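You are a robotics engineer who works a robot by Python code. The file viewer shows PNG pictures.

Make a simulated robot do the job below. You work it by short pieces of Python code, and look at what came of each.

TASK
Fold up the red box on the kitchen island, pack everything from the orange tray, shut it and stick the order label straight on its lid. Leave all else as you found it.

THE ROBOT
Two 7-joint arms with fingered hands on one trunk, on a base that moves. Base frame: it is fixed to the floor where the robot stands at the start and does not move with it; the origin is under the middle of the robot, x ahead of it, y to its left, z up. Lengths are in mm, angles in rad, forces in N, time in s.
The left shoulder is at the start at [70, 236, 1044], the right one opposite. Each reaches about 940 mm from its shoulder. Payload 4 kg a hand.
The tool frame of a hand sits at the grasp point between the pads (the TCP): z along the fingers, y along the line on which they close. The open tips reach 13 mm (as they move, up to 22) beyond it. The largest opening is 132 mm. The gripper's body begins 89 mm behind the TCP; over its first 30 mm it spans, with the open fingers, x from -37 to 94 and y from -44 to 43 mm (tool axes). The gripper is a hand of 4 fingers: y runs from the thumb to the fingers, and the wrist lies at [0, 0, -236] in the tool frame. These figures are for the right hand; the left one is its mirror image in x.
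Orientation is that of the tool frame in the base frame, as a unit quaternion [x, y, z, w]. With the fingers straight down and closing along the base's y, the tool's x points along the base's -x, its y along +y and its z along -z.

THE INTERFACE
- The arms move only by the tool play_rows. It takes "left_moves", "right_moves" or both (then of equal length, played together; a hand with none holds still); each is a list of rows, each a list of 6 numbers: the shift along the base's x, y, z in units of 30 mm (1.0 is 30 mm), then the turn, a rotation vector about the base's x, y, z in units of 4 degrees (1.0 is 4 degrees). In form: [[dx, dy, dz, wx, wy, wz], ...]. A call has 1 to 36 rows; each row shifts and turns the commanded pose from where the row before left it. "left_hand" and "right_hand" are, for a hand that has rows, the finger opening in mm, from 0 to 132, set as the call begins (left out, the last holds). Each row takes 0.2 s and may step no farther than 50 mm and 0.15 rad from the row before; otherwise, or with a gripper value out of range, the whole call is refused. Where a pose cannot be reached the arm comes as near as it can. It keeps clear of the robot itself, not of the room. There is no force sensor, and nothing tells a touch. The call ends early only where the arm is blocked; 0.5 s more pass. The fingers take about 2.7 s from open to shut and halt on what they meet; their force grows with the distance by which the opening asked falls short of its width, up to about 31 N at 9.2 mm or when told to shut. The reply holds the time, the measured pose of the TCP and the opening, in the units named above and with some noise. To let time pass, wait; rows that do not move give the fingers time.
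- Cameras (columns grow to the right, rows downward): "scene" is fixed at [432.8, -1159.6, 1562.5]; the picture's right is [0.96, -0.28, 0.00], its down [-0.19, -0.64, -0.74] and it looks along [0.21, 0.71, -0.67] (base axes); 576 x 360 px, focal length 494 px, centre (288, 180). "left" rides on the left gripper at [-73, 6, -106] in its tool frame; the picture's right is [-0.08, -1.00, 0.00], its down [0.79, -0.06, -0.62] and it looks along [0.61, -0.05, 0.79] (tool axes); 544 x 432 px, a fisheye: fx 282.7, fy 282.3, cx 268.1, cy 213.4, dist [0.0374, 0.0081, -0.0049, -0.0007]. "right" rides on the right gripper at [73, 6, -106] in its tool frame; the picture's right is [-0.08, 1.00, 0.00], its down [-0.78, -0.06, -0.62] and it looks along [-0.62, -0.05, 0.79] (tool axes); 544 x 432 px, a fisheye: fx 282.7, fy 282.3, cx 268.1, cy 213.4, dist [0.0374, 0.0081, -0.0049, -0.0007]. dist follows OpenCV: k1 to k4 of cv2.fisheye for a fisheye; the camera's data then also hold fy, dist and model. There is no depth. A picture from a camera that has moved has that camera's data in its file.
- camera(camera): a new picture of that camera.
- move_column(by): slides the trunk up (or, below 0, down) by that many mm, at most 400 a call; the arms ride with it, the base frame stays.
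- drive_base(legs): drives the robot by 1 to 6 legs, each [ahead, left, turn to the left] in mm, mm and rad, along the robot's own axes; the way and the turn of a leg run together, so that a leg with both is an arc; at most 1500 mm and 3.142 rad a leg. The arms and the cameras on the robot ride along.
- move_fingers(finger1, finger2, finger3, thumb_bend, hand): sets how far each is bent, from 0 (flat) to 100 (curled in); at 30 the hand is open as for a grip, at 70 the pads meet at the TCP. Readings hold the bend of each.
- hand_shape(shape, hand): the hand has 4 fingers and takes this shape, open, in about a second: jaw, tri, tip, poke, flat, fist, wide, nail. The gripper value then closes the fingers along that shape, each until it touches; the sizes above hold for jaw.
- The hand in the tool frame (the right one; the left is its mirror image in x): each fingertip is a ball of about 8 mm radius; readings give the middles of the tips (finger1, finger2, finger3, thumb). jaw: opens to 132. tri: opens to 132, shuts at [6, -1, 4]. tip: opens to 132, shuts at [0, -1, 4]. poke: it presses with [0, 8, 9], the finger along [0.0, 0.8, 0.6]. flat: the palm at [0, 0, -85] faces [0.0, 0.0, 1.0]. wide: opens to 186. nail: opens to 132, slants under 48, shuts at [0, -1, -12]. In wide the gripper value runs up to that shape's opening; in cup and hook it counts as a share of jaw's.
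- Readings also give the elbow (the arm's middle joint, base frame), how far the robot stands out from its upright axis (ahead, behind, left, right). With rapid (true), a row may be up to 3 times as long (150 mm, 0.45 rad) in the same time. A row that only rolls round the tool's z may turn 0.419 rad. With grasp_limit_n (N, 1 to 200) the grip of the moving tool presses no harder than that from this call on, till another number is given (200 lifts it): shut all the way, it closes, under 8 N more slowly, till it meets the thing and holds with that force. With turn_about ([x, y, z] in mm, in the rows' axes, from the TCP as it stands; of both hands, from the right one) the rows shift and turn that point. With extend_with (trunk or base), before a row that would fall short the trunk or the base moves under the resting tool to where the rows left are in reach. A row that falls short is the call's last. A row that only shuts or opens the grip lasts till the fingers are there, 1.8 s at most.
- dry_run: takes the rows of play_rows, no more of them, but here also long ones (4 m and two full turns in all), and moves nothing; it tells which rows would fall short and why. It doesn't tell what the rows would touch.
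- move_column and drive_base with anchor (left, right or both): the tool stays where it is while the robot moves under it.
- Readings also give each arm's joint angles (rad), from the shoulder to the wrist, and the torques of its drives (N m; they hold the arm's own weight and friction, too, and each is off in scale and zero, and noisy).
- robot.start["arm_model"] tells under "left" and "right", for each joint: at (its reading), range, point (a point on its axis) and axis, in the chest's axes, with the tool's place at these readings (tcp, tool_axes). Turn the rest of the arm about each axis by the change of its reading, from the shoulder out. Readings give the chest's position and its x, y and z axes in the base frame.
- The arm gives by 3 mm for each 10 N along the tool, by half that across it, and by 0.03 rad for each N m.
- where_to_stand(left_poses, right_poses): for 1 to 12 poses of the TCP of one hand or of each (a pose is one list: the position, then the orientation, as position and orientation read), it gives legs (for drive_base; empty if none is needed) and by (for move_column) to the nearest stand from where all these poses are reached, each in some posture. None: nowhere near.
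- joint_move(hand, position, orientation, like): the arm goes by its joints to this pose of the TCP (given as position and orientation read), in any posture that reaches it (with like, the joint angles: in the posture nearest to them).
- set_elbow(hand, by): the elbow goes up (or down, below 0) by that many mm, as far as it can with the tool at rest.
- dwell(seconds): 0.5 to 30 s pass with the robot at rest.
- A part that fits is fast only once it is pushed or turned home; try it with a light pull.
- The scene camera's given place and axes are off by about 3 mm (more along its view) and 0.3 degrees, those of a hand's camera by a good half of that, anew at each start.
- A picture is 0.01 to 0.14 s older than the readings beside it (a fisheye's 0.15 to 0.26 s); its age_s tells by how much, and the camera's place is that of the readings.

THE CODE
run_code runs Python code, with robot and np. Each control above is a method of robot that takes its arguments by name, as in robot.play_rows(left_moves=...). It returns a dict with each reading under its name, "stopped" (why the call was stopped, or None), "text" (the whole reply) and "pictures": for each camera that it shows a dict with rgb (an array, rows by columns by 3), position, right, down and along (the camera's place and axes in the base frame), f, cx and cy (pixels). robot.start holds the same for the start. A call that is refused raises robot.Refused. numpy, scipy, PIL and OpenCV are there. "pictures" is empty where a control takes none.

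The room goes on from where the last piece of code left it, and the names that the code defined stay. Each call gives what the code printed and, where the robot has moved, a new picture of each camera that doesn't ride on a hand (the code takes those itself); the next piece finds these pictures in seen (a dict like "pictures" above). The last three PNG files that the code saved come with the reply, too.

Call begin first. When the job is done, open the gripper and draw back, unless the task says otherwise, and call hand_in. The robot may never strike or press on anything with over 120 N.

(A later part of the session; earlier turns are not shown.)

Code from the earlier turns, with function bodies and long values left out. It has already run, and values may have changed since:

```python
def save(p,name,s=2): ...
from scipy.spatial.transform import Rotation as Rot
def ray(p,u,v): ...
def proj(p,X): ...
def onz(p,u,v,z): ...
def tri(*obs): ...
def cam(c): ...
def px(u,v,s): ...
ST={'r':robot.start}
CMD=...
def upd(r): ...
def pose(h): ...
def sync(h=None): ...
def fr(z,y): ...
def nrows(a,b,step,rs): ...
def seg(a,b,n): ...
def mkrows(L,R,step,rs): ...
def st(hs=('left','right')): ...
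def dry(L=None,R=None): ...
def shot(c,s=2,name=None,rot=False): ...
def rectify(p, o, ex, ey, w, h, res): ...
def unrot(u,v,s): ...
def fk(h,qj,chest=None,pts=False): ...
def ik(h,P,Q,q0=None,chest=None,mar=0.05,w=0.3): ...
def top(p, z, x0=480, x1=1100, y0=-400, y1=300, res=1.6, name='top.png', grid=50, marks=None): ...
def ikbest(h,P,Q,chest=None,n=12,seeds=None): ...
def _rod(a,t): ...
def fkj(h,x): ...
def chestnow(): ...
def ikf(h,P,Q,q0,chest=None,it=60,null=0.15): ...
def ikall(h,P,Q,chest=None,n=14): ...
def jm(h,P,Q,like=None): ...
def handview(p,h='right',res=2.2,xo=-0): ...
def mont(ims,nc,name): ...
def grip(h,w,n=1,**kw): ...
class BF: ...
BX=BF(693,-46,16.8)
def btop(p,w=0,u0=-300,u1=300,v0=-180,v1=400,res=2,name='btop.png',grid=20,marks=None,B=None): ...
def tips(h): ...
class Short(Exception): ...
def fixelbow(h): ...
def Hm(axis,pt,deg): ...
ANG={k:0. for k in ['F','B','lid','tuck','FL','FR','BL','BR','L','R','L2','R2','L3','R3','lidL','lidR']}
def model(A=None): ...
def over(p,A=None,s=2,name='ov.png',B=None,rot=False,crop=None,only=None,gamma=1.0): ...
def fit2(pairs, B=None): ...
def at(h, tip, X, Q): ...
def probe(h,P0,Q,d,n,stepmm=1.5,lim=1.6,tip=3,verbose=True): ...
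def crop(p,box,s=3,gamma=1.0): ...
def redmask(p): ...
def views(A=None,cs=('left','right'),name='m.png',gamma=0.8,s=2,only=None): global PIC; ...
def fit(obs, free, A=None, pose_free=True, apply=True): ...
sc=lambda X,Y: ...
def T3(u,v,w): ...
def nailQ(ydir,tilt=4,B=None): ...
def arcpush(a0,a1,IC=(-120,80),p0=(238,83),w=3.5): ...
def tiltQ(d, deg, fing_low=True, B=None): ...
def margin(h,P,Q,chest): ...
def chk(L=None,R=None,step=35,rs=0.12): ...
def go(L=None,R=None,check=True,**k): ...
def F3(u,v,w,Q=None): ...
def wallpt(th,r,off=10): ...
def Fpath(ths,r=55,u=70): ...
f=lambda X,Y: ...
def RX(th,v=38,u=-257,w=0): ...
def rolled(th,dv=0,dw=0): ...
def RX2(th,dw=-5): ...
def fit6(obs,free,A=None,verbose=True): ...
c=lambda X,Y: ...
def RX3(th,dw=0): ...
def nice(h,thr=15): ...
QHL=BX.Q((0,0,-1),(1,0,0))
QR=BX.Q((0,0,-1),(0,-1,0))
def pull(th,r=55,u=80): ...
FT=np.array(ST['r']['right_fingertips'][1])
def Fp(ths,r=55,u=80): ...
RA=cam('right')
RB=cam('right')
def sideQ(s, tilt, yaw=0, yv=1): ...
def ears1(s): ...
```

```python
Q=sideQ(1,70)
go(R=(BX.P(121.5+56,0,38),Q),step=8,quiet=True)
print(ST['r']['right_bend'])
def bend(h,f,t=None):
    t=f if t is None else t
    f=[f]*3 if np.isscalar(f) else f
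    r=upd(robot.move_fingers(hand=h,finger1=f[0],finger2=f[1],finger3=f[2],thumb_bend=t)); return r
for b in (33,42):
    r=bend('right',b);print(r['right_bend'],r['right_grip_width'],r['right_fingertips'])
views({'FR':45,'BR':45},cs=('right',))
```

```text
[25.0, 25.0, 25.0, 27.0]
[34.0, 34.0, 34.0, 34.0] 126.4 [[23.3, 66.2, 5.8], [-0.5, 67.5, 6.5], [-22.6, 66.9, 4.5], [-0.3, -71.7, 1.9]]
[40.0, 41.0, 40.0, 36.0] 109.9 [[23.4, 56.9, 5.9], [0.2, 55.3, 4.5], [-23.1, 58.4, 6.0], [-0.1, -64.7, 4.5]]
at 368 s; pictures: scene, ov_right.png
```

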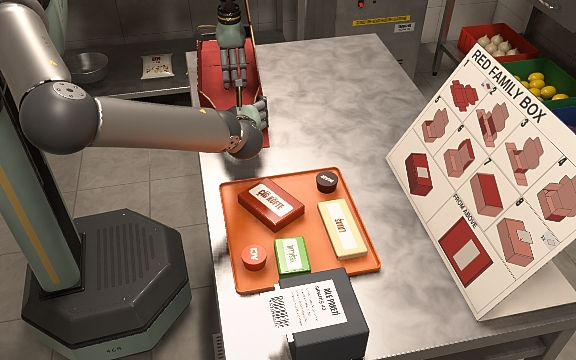

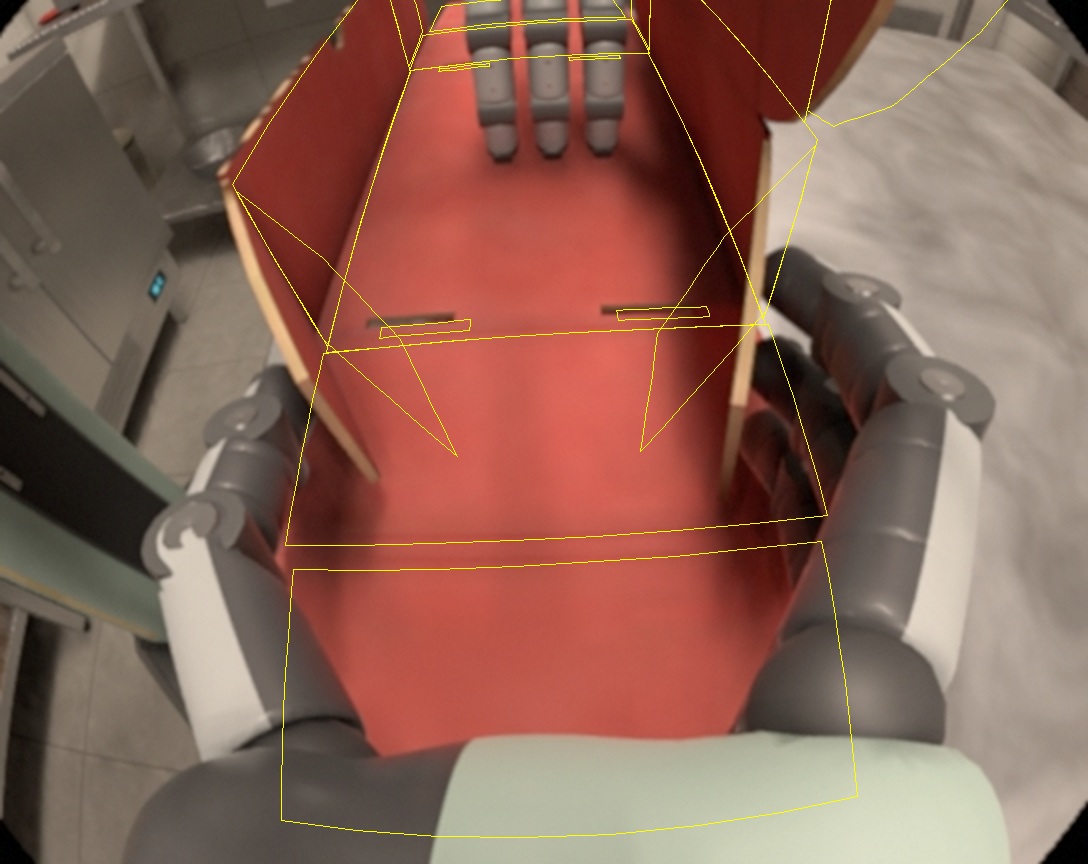

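```python
r=upd(robot.dwell(seconds=1));print(r['right_bend'],r['right_grip_width'])
for b in (46,50):
    r=bend('right',b);print(r['right_bend'],r['right_grip_width'],r['right_fingertips'],r['right_joint torques'])
views({'FR':45,'BR':45},cs=('right',))
```

```text
[41.0, 41.0, 41.0, 37.0] 107.3
[45.0, 45.0, 46.0, 44.0] 94.2 [[22.8, 49.4, 5.1], [-0.4, 48.7, 4.5], [-23.1, 47.1, 4.6], [0.4, -58.2, 4.3]] [10.07, 3.08, 8.78, 3.09, 0.4, 1.46, -0.03]
[49.0, 50.0, 51.0, 50.0] 73.2 [[23.2, 42.2, 4.6], [0.1, 41.2, 4.7], [-23.0, 40.7, 5.4], [0.3, -43.6, 3.0]] [10.57, 2.52, 8.69, 3.51, 0.25, 1.55, -0.03]
at 371 s; pictures: scene, ov_right.png
```

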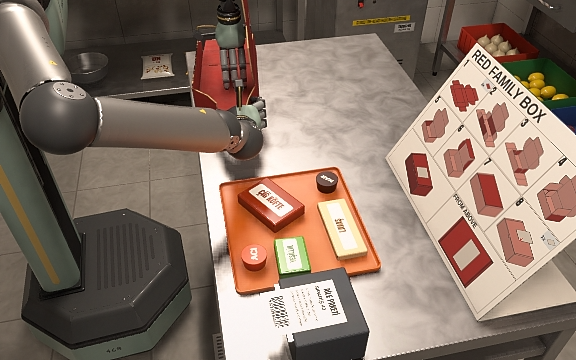

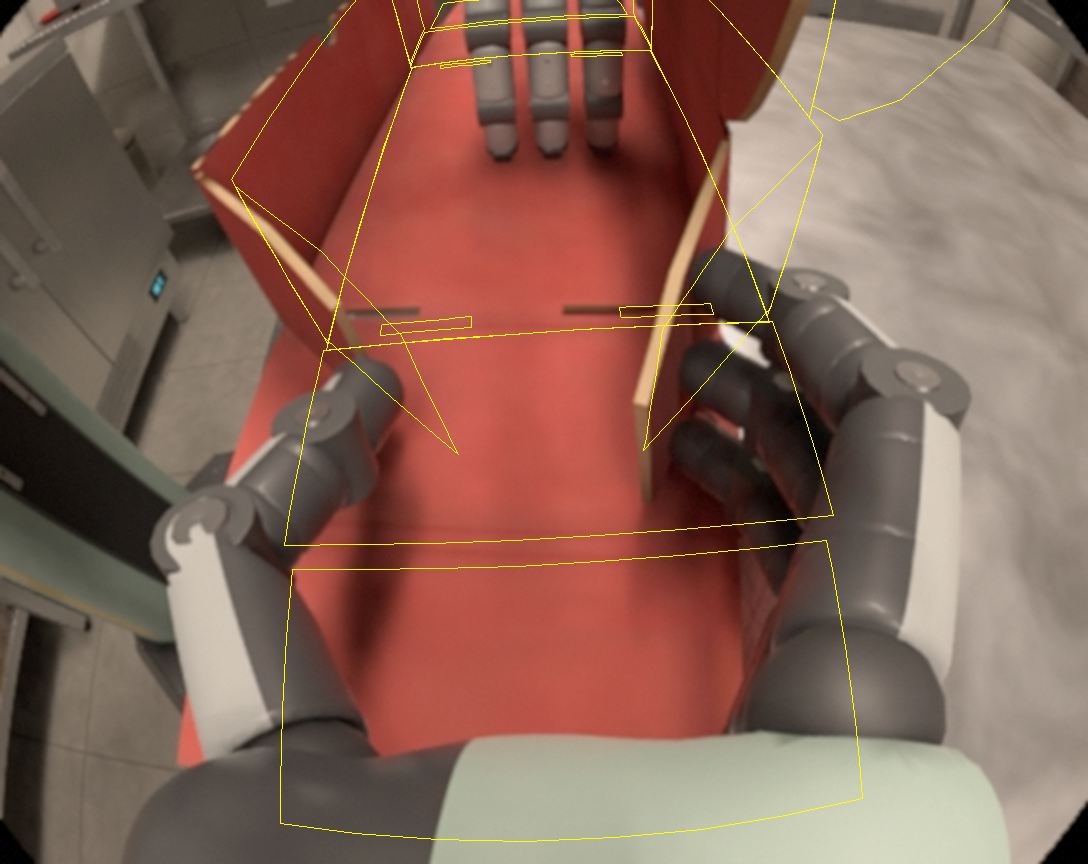

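```python
bend('right',20,15)
go(R=(BX.P(121.5+95,-12,48),sideQ(1,65)),step=10,quiet=True)
upd(robot.dwell(seconds=0.5))
pr=shot('right',3)
print(pose('left')[0]-CMD['left'][0],ST['r']['left_joint torques'])
```

```text
[-2.  -1.1  6.2] [15.54, 2.36, 3.19, -2.92, 0.07, -0.77, 0.25]
at 374 s; pictures: scene, right.png
```

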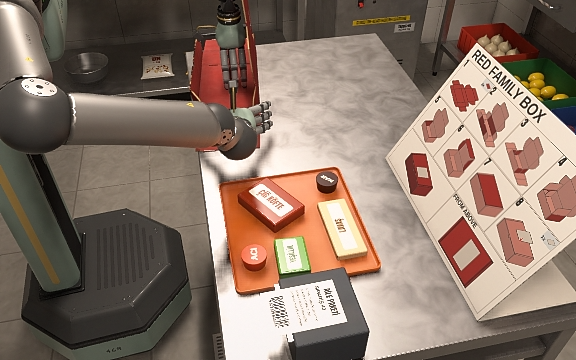

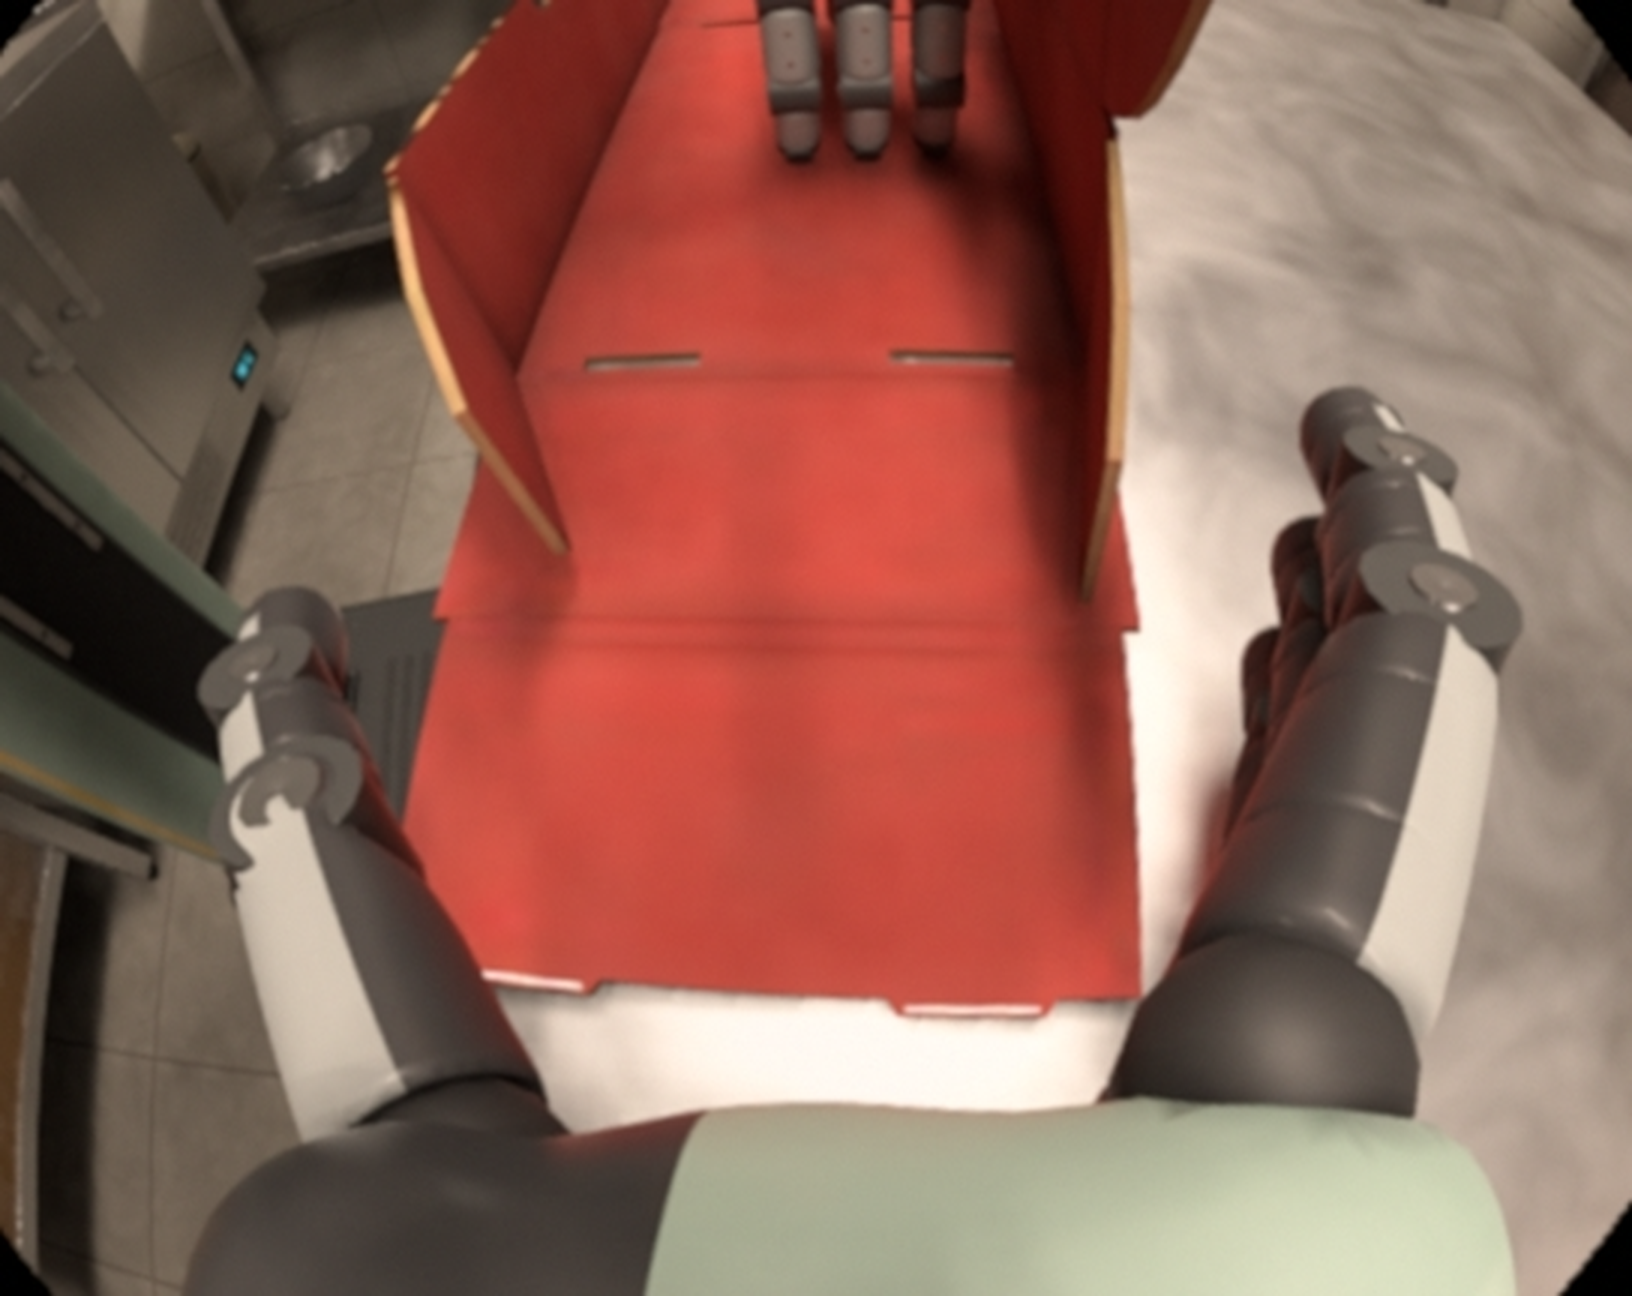

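```python
p3=lambda X,Y:px(X,Y,3)
A=fit([(pr,p3(587,365),'slotR1',(0,1)),(pr,p3(700,358),'slotR1',(2,3)),(pr,p3(892,356),'slotR0',(0,1)),(pr,p3(1013,359),'slotR0',(2,3)),(pr,p3(435,617),'R',1),(pr,p3(1139,631),'R',2),(pr,p3(1141,996),'R3',2),
 (pr,p3(394,180),'F',2),(pr,p3(461,411),'FR',2),(pr,p3(565,552),'FR',1),(pr,p3(1113,140),'B',2),(pr,p3(1116,460),'BR',2),(pr,p3(1087,602),'BR',1)],['F','B','FR','BR'])
ANG.update({k:float(v) for k,v in A.items()})
print(BX.inv(pose('left')[0]))
go(R=(BX.P(121.5+110,0,70),sideQ(1,60)),quiet=True)
for f in ([100,15,100],[100,15,100]):
    r=bend('right',f,15)
print(r['right_bend'],r['right_fingertips'])
for b in (30,45,57):
    r=bend('right',[100,b,100],b);print(r['right_bend'],r['right_fingertips'])
_=shot('right')
```

```text
res [-0.9, 0.0, -0.2, 0.5, 0.2, 0.4, 1.0, 0.3, 1.0, 0.1, 0.3, -1.0, -0.7, 1.3, -1.6, -3.9, -0.7, -1.1, 1.8, 3.5, -0.4, -3.4, 0.2, -1.9, -0.3, 2.4]
pose [599.8  -2.3 -11.4] {'F': np.float64(84.1), 'B': np.float64(96.8), 'FR': np.float64(27.2), 'BR': np.float64(8.6)}
[-43.   15.7  14.2]
[88.0, 15.0, 86.0, 30.0] [[23.4, -21.0, -19.8], [0.4, 89.1, -3.2], [-23.2, -18.6, -16.5], [0.0, -90.9, -4.6]]
[100.0, 29.0, 98.0, 31.0] [[23.3, -21.8, -42.6], [0.5, 74.8, 5.4], [-23.0, -21.8, -39.6], [0.4, -77.4, 3.2]]
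[100.0, 43.0, 100.0, 34.0] [[23.3, -21.5, -43.6], [0.0, 52.2, 5.8], [-23.5, -21.2, -44.3], [0.2, -58.7, 3.8]]
[100.0, 56.0, 100.0, 38.0] [[23.3, -21.5, -43.6], [-0.2, 32.6, 6.2], [-23.5, -21.2, -44.3], [0.3, -32.8, 3.8]]
at 381 s; pictures: scene, right.png
```

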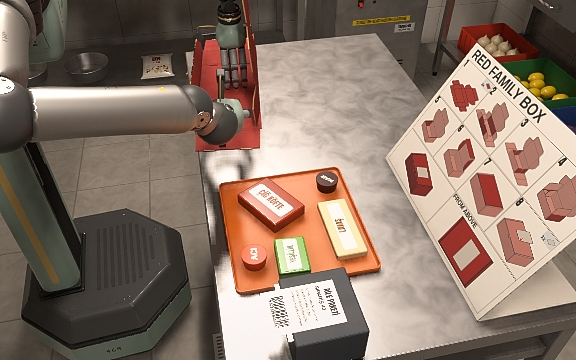

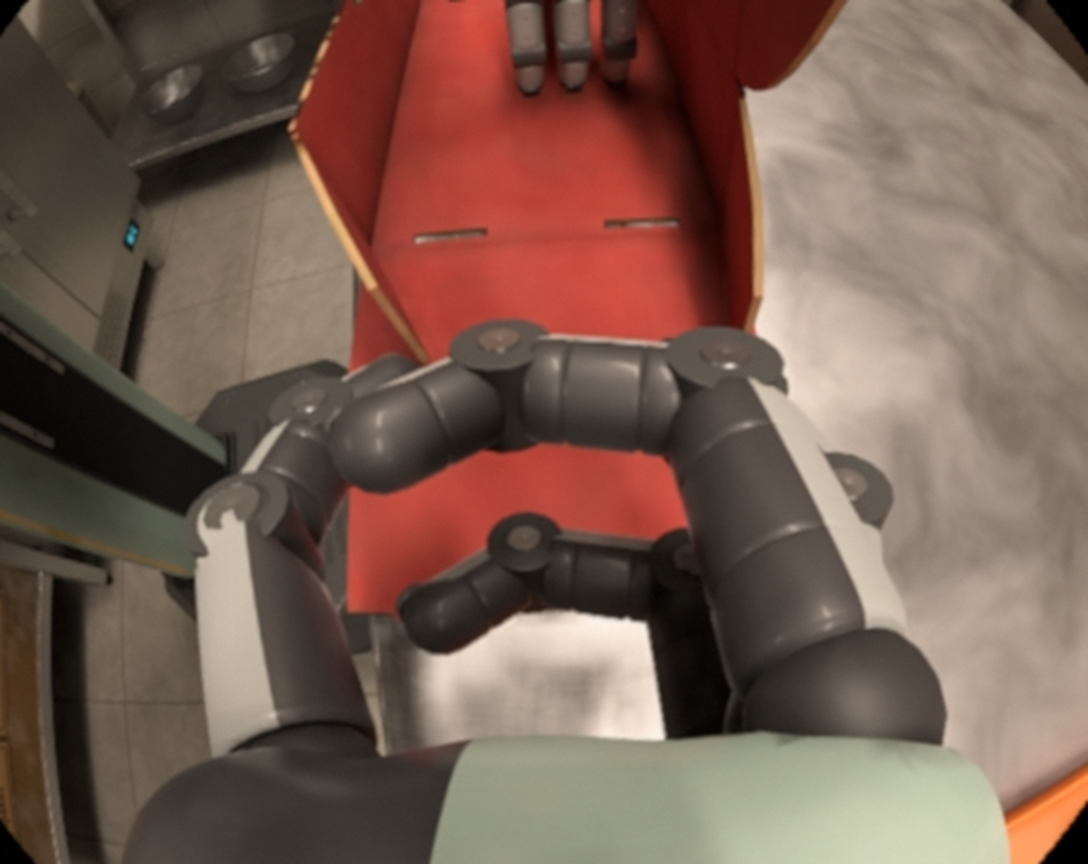

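```python
upd(robot.hand_shape(shape='jaw',hand='right'))
QR=BX.Q((0,0,-1),(0,-1,0))
go(R=[(BX.P(290,-20,140),sideQ(1,35)),(BX.P(290,-30,140),BX.Q((0,0,-1),(-1,0,0))),(BX.P(240,-30,140),QR)],quiet=True)
nice('right')
r=bend('right',60,26);print(r['right_fingertips'])
TH=np.array(r['right_fingertips'][3])
go(R=[(BX.P(90,-32,130),QR),(BX.P(90,-32,58),QR)],step=20)
print(BX.inv(tips('right')))
views(cs=('right','left','scene'))
```

```text
[[22.9, 33.4, 9.1], [-0.3, 35.0, 10.5], [-22.7, 31.2, 8.8], [-0.2, -80.4, 1.8]]
right pos [549.5 -85.5 920. ] err [-1.1 -1.3  0. ] rerr [0.  0.3 0.5] z [-0.01, 0.0, -1.0] y [-0.98, 0.19, 0.01] w 94.0 fingers q [2.08, 0.48, -2.12, 2.15, -1.08, 0.22, 0.22]
[[115.3 -55.7  52.8]
 [ 91.5 -56.6  53.7]
 [ 68.6 -58.2  51.5]
 [ 91.4  48.5  57. ]]
at 394 s; pictures: scene, ov_right.png, ov_left.png, ov_scene.png
```

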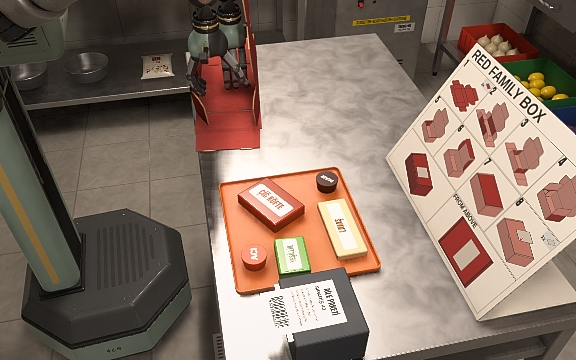

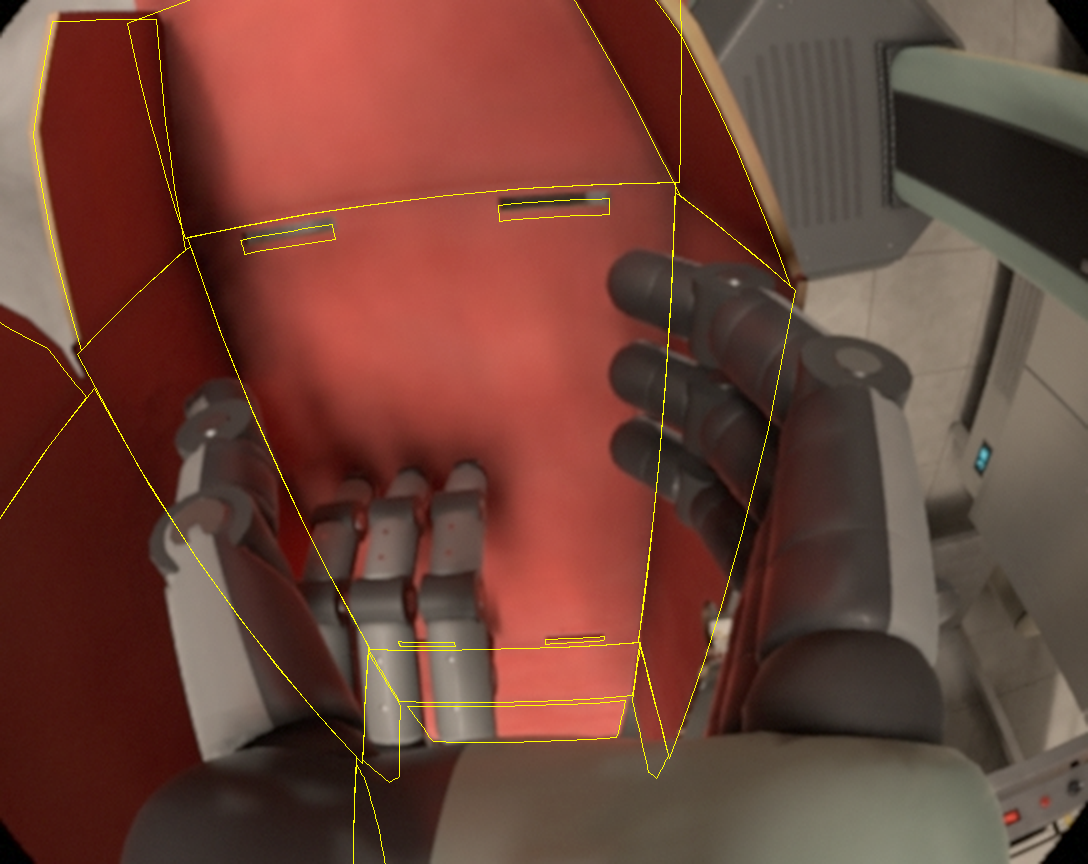

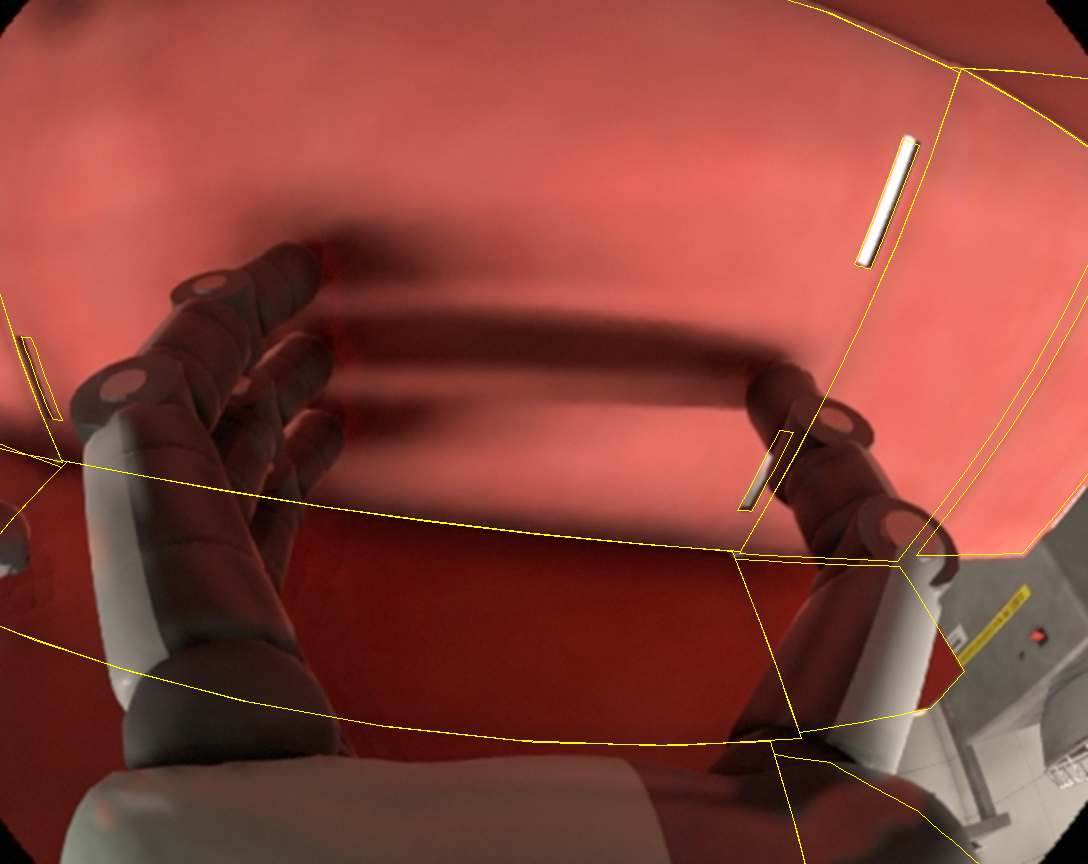

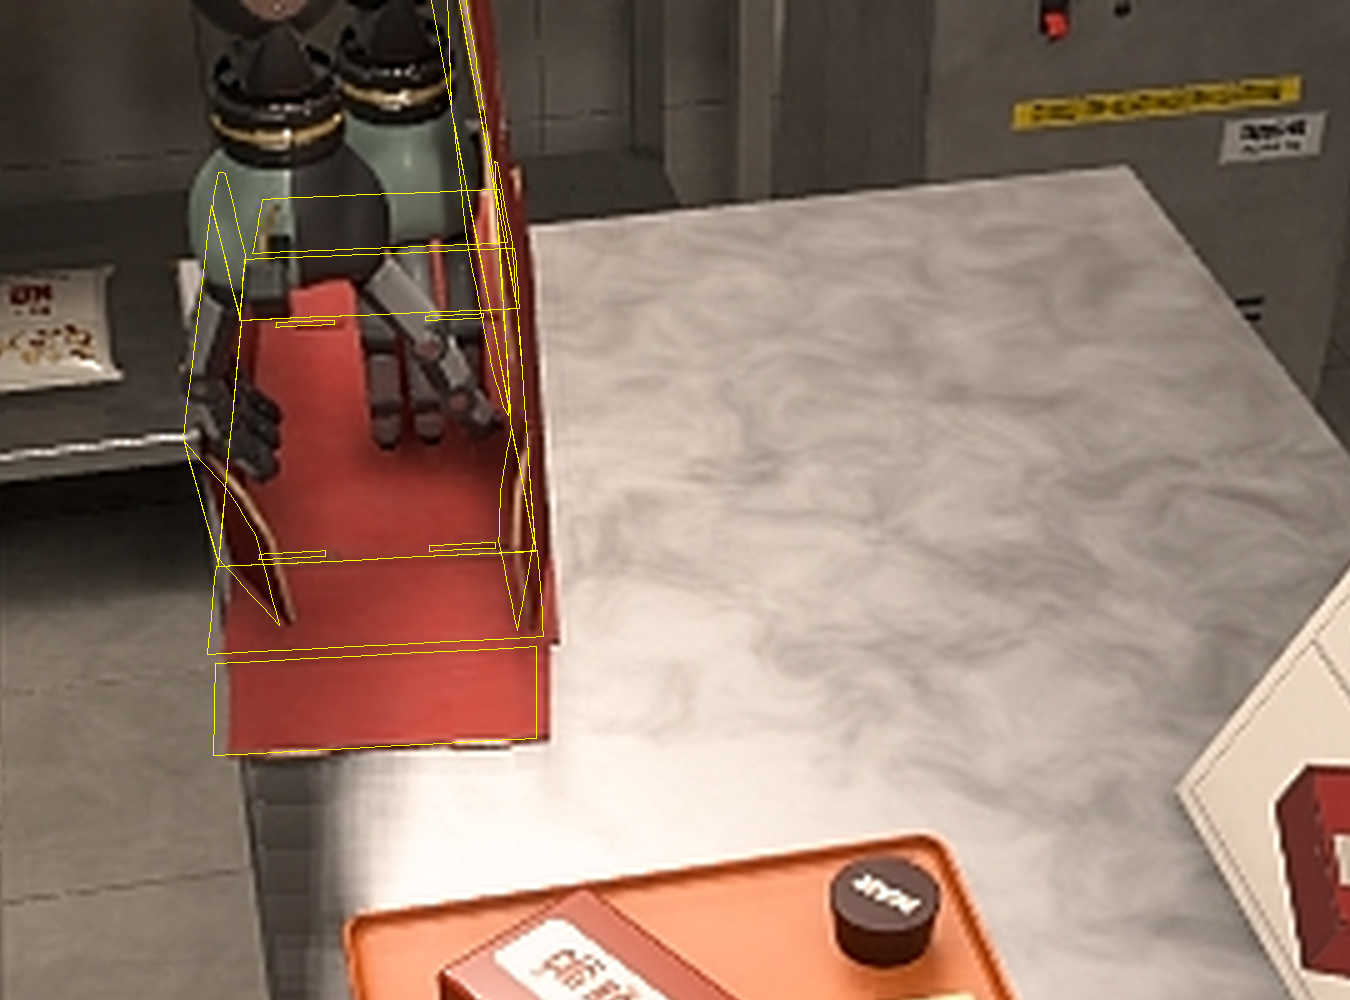

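```python
go(R=(BX.P(90,4,58),QR),step=6);print(BX.inv(tips('right'))[3])
RA=cam('right')
go(R=(BX.P(90,-30,58),QR),step=6,quiet=True)
RB=cam('right')
over(RA,{'B':73},name='a.png');_=over(RB,{'B':88},name='b.png')
```

```text
right pos [582.9 -92.8 921.6] err [-3.  -1.5  1.6] rerr [-0.1  0.3  0.4] z [-0.01, -0.0, -1.0] y [-0.98, 0.19, 0.01] w 96.6 fingers q [2.07, 0.48, -2.14, 2.04, -1.09, 0.26, 0.11]
[91.3 86.9 60. ]
at 397 s; pictures: scene, a.png, b.png
```

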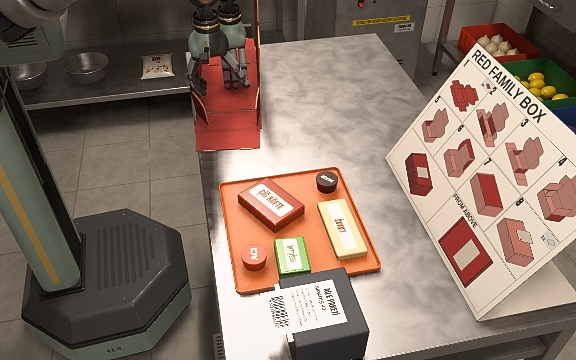

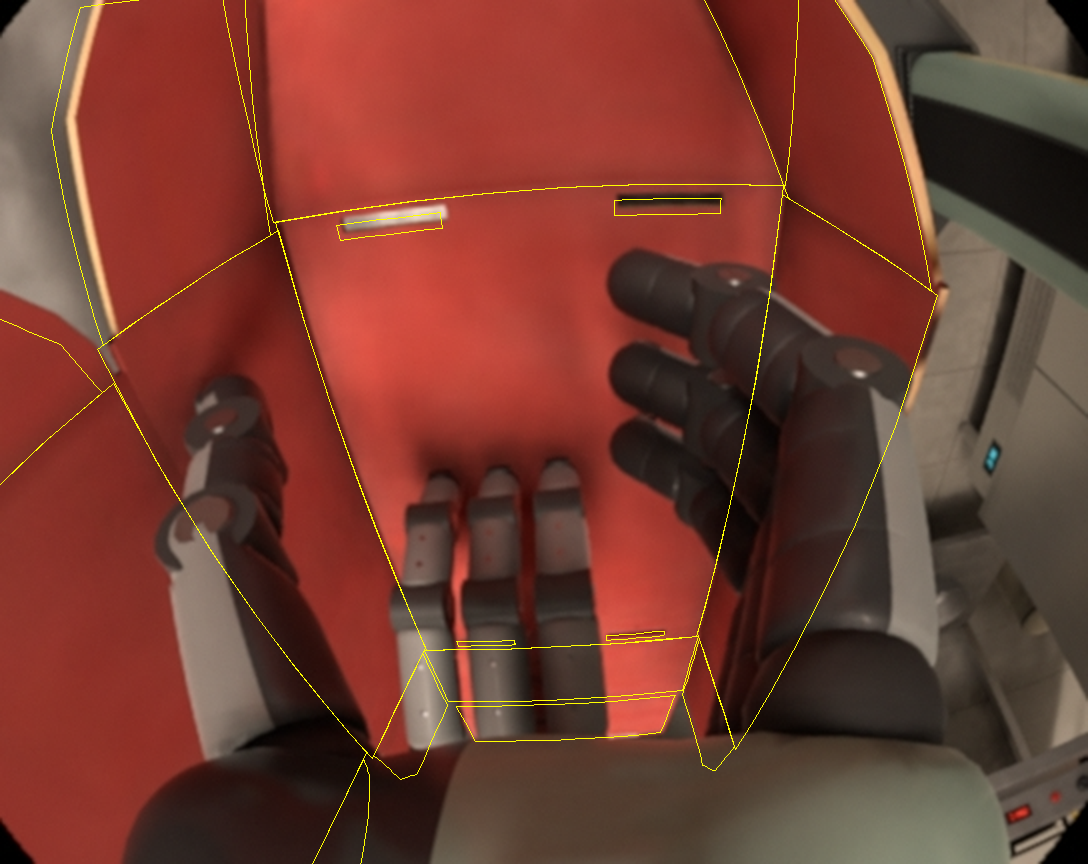

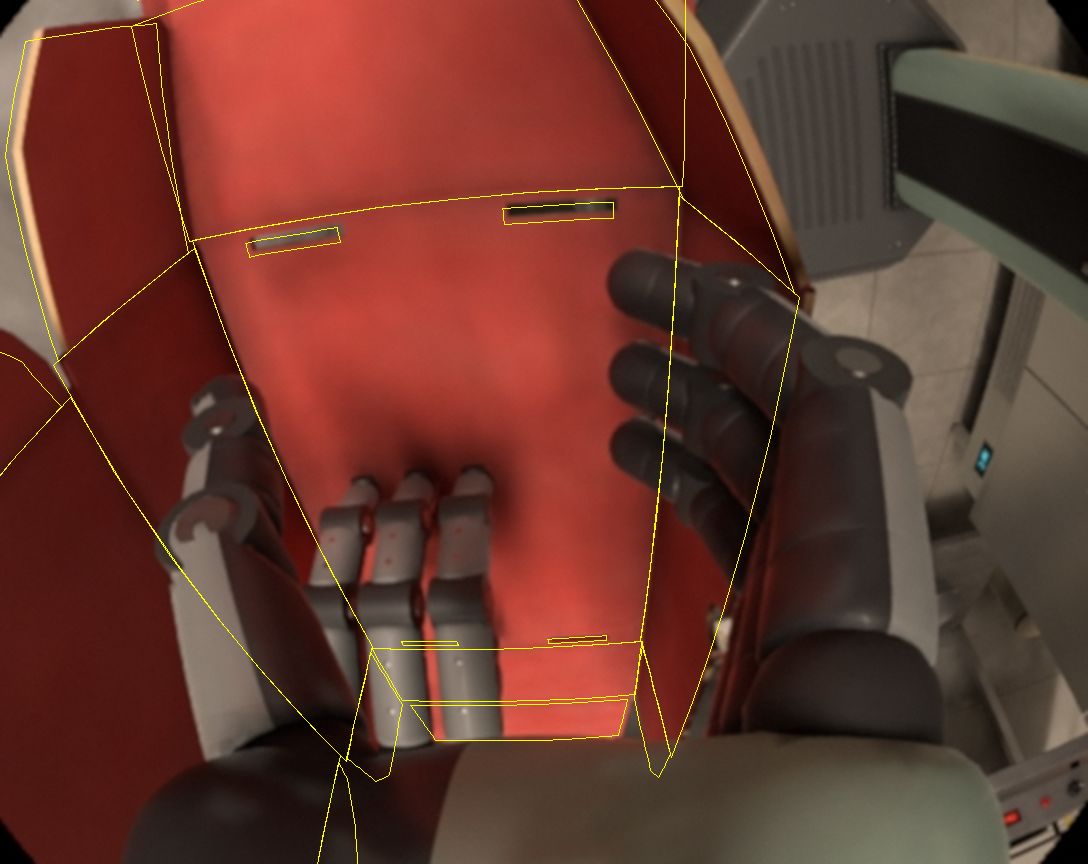

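```python
go(R=(BX.P(90,10,58),QR),step=6,quiet=True)
go(R=(BX.P(90,-18,58),QR),step=8,quiet=True)
RB=cam('right');_=over(RB,{'B':86},name='b.png')
go(L=(BX.P(-45,0,30),None),quiet=True)
# low push: thumb to the foot of the back wall; fingers stay above the floor of the box
go(R=(BX.P(85,-18,26),QR),step=10,quiet=True);print(BX.inv(tips('right')))
go(R=(BX.P(85,22,26),QR),L=(BX.P(-45,10,30),None),step=5,quiet=True)
go(R=(BX.P(85,10,26),QR),step=5,quiet=True)
PIC={c:cam(c) for c in('left','right')}
for c in PIC: over(PIC[c],{'B':86},name=c+'.png',gamma=0.8)
```

```text
[[111.7 -43.5  21.2]
 [ 87.9 -44.4  22.1]
 [ 65.  -45.9  19.9]
 [ 87.3  61.   24.9]]
at 406 s; pictures: scene, b.png, left.png, right.png
```

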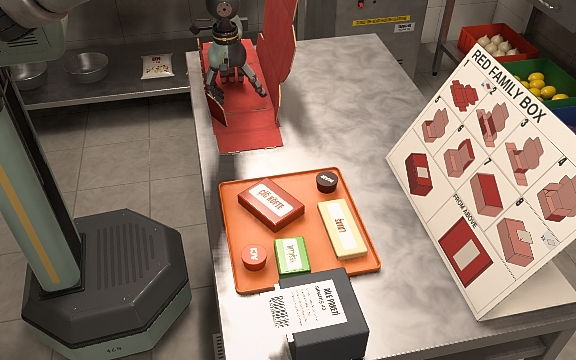

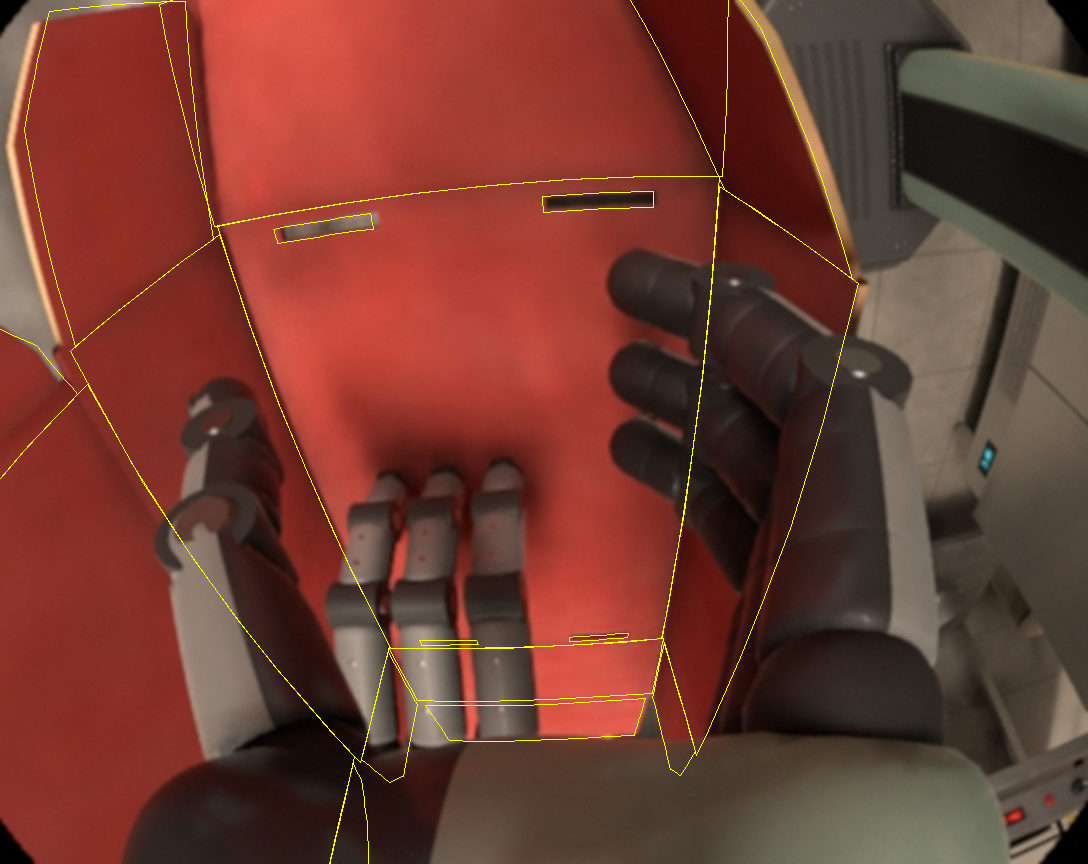

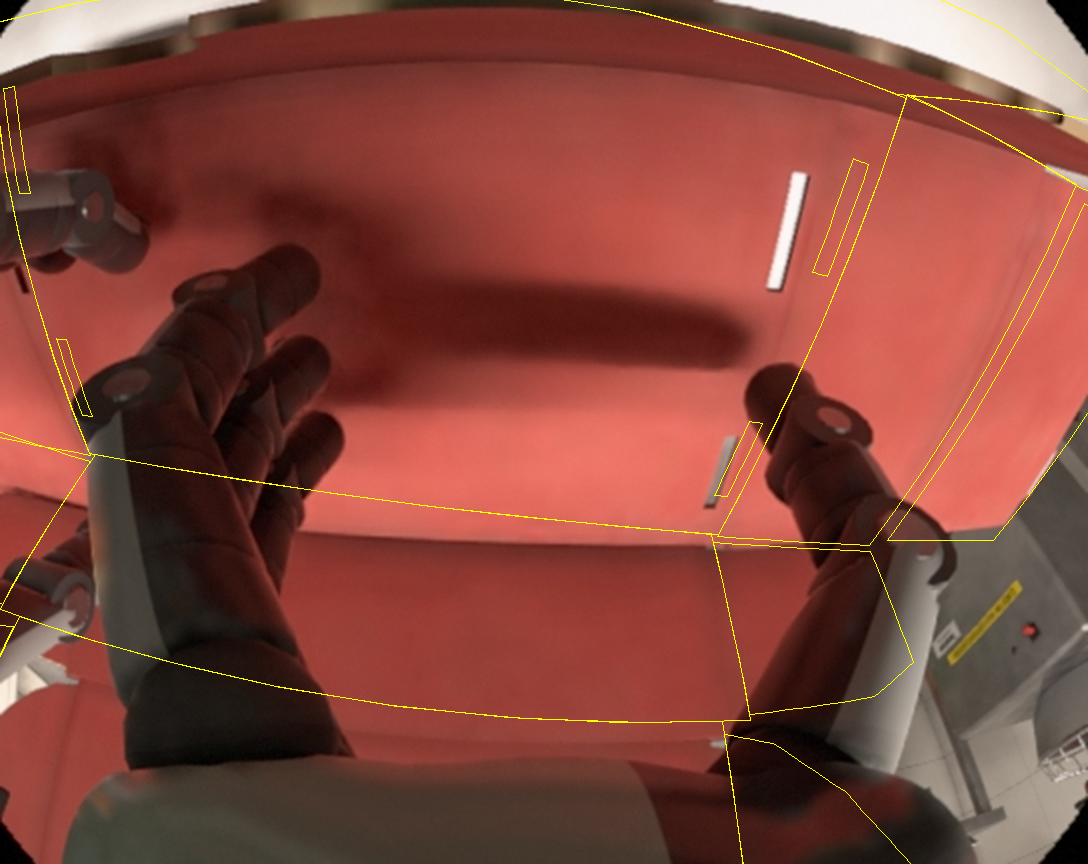

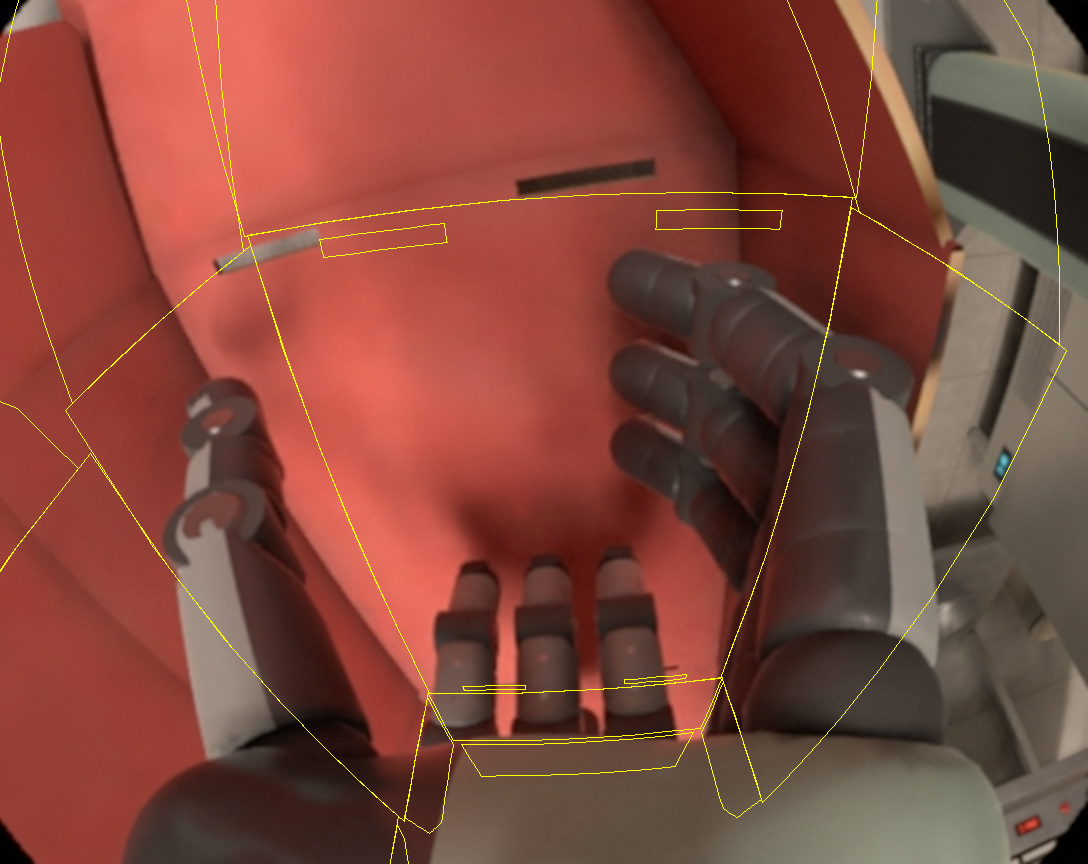

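```python
p2=lambda X,Y:px(X,Y,2)
pl,pr=PIC['left'],PIC['right']
A=fit([(pl,p2(800,173),'slotL1',(0,1)),(pl,p2(774,290),'slotL1',(2,3)),(pl,p2(731,436),'slotL0',(0,1)),(pl,p2(710,507),'slotL0',(2,3)),(pr,p2(655,167),'slotR1',(0,1)),(pr,p2(517,190),'slotR1',(2,3)),(pr,p2(318,236),'slotR0',(0,1)),(pr,p2(217,267),'slotR0',(2,3)),(pr,p2(957,247),'F',2),(pl,p2(76,680),'B',2)],['F','B'])
ANG.update({k:float(v) for k,v in A.items()})
QHL=BX.Q((0,0,-1),(1,0,0));QR=BX.Q((0,0,-1),(0,-1,0))
go(R=[(BX.P(85,-25,130),QR),(BX.P(240,-30,140),QR)],quiet=True)
go(L=(BX.P(-35,-5,30),QHL),lh=120,quiet=True);grip('left',120,3)
go(L=(BX.P(-35,-5,4),QHL),step=8)
go(R=[(BX.P(290,-30,140),BX.Q((0,0,-1),(-1,0,0))),(BX.P(290,-10,140),sideQ(1,35)),(BX.P(260,0,80),sideQ(1,58))],quiet=True)
nice('right')
for i in range(2): r=bend('right',[100,5,100],5)
print(r['right_fingertips'])
go(R=(BX.P(215,0,30),sideQ(1,58)))
views(cs=('right',))
```

```text
res [1.9, -0.1, 1.1, -0.3, 1.2, 0.6, -0.2, 0.9, -0.2, 0.0, 0.2, -0.8, -0.1, -0.8, -1.1, -0.7, -0.1, -0.5, 0.3, -0.7]
pose [618.1 -13.8  -5. ] {'F': np.float64(82.7), 'B': np.float64(71.5)}
left pos [614.1  21.8 874.1] err [-2.1  0.3  8.1] rerr [-0.4  0.2  0.1] z [-0.0, -0.01, -1.0] y [-0.09, -1.0, 0.01] w 119.1 jaw q [1.96, 0.03, -2.16, 1.67, -0.95, 0.33, 1.54]
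elbow right -20 [1.54, 1.44, -1.78, 1.73, -0.82, 0.87, 2.18]
[[23.3, -21.9, -43.5], [-0.3, 97.9, -6.8], [-22.6, -21.7, -43.9], [-0.2, -96.6, -8.8]]
right pos [ 595.3 -230.3  893.4] err [-3.9 -2.3  1.4] rerr [-0.  -0.4 -0.2] z [0.08, 0.84, -0.53] y [1.0, -0.09, 0.01] w 70.3 fingers q [1.4, 1.36, -1.8, 1.76, -0.62, 0.76, 2.25]
at 422 s; pictures: scene, ov_right.png
```

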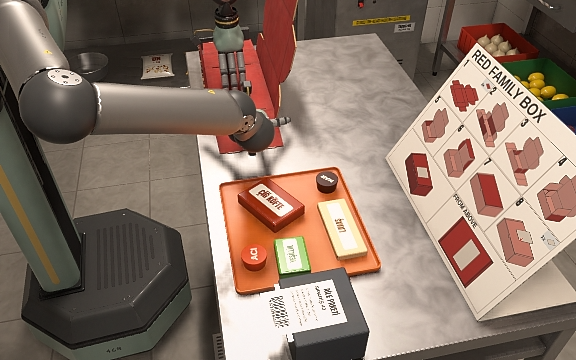

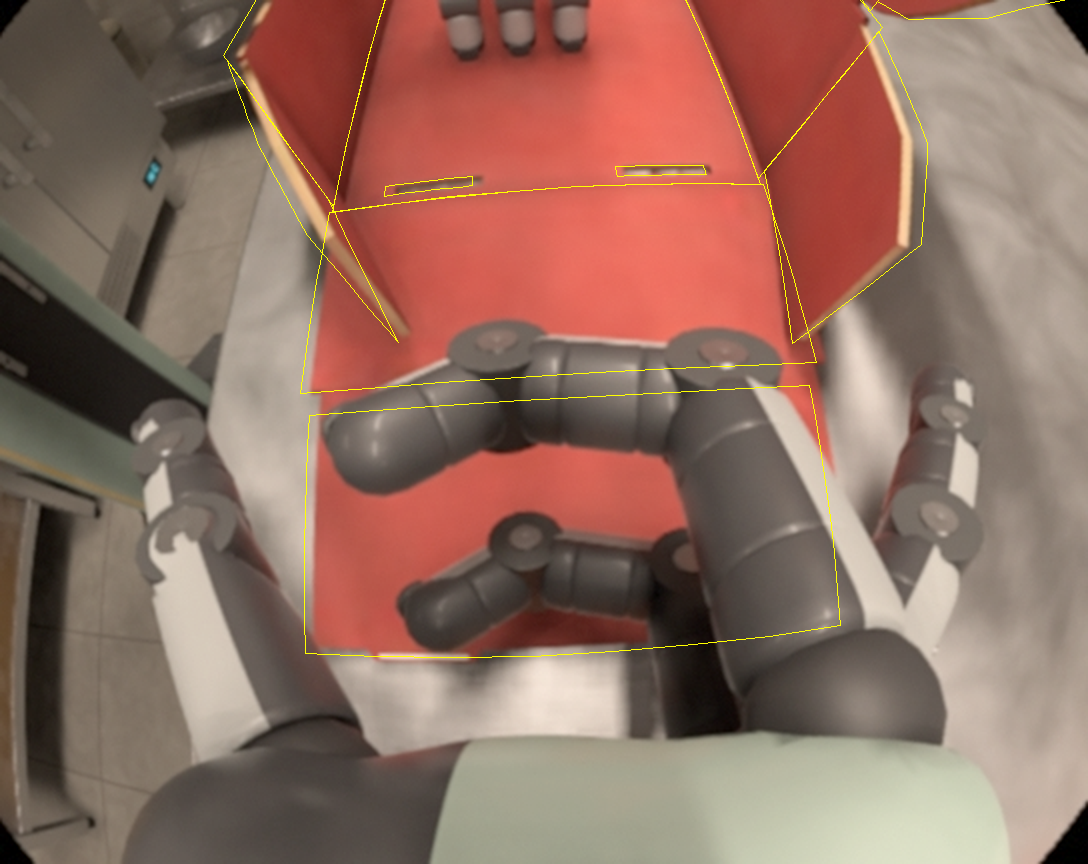

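```python
BX.set(*BX.P(0,1.5)[:2],BX.deg);ANG['B']=80
def earstep(s,o,w_,b,tilt=58,dv=0):
    h='right' if s>0 else 'left'
    go(**{h[0].upper():(BX.P(s*(121.5+o),dv,w_),sideQ(s,tilt))},step=5,quiet=True)
    if b is not None: bend(h,[100,b,100],b)
    T=BX.inv(tips(h));print(o,b,'f2',T[1]-[s*121.5,0,0],'th',T[3]-[s*121.5,0,0],'err',BX.inv(pose(h)[0])-BX.inv(CMD[h][0]))
earstep(1,58,20,20)
earstep(1,64,23,30)
earstep(1,64,23,38)
earstep(1,60,23,46)
views({'FR':45,'BR':45},cs=('right',))
```

```text
58 20 f2 [60.3 82.5 21.9] th [ 61.4 -89.1  22.2] err [ 1.6 -2.3  1. ]
64 30 f2 [63.9 78.9 22.2] th [ 61.  -80.   21.4] err [ 0.9 -3.4  0.5]
64 38 f2 [59.3 52.  19.6] th [ 62.2 -77.5  21.7] err [ 0.6 -1.6 -0.2]
60 46 f2 [59.2 43.7 23.6] th [ 57.9 -57.6  22.2] err [ 1.7 -3.2  1.5]
at 432 s; pictures: scene, ov_right.png
```

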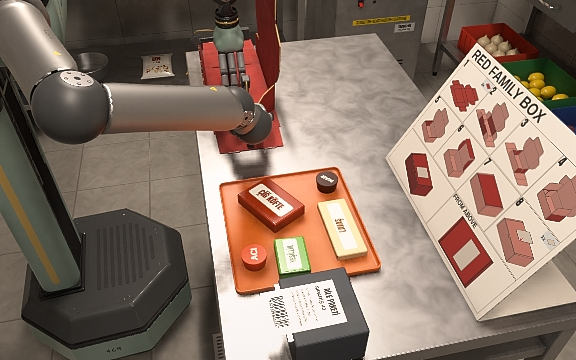

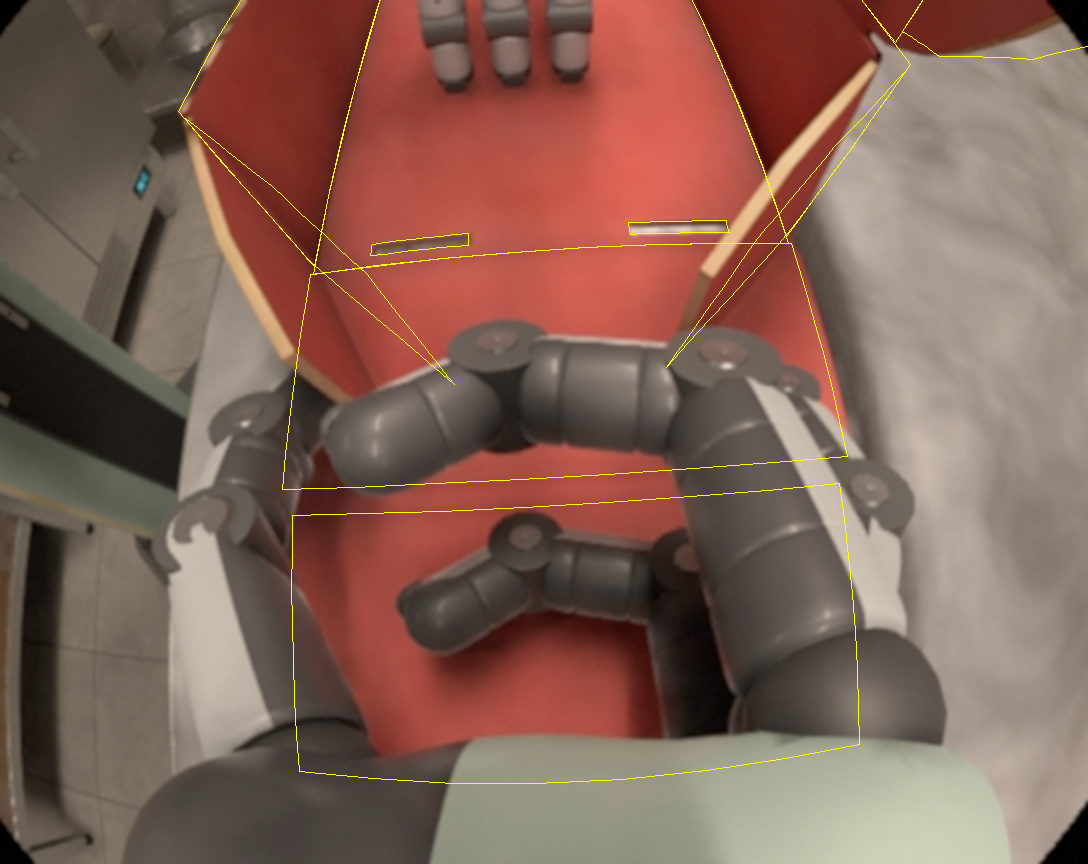

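```python
earstep(1,52,23,53)
earstep(1,42,23,59)
earstep(1,32,23,60)
earstep(1,14,23,None)
views({'FR':88,'BR':88,'B':87},cs=('right',))
```

```text
52 53 f2 [49.6 33.1 21.7] th [ 66.9 -27.7  32.5] err [ 2.7 -2.8  1.7]
42 59 f2 [38.9 33.9 22.1] th [ 47.2 -20.6  28. ] err [ 3.5 -0.7  3.8]
32 60 f2 [31.4 18.1 22.4] th [ 42.2 -20.6  29.6] err [ 2.6 -2.   1.7]
14 None f2 [14.3 18.9 23.3] th [ 28.1 -15.   32. ] err [3.8 1.1 2.3]
at 441 s; pictures: scene, ov_right.png
```

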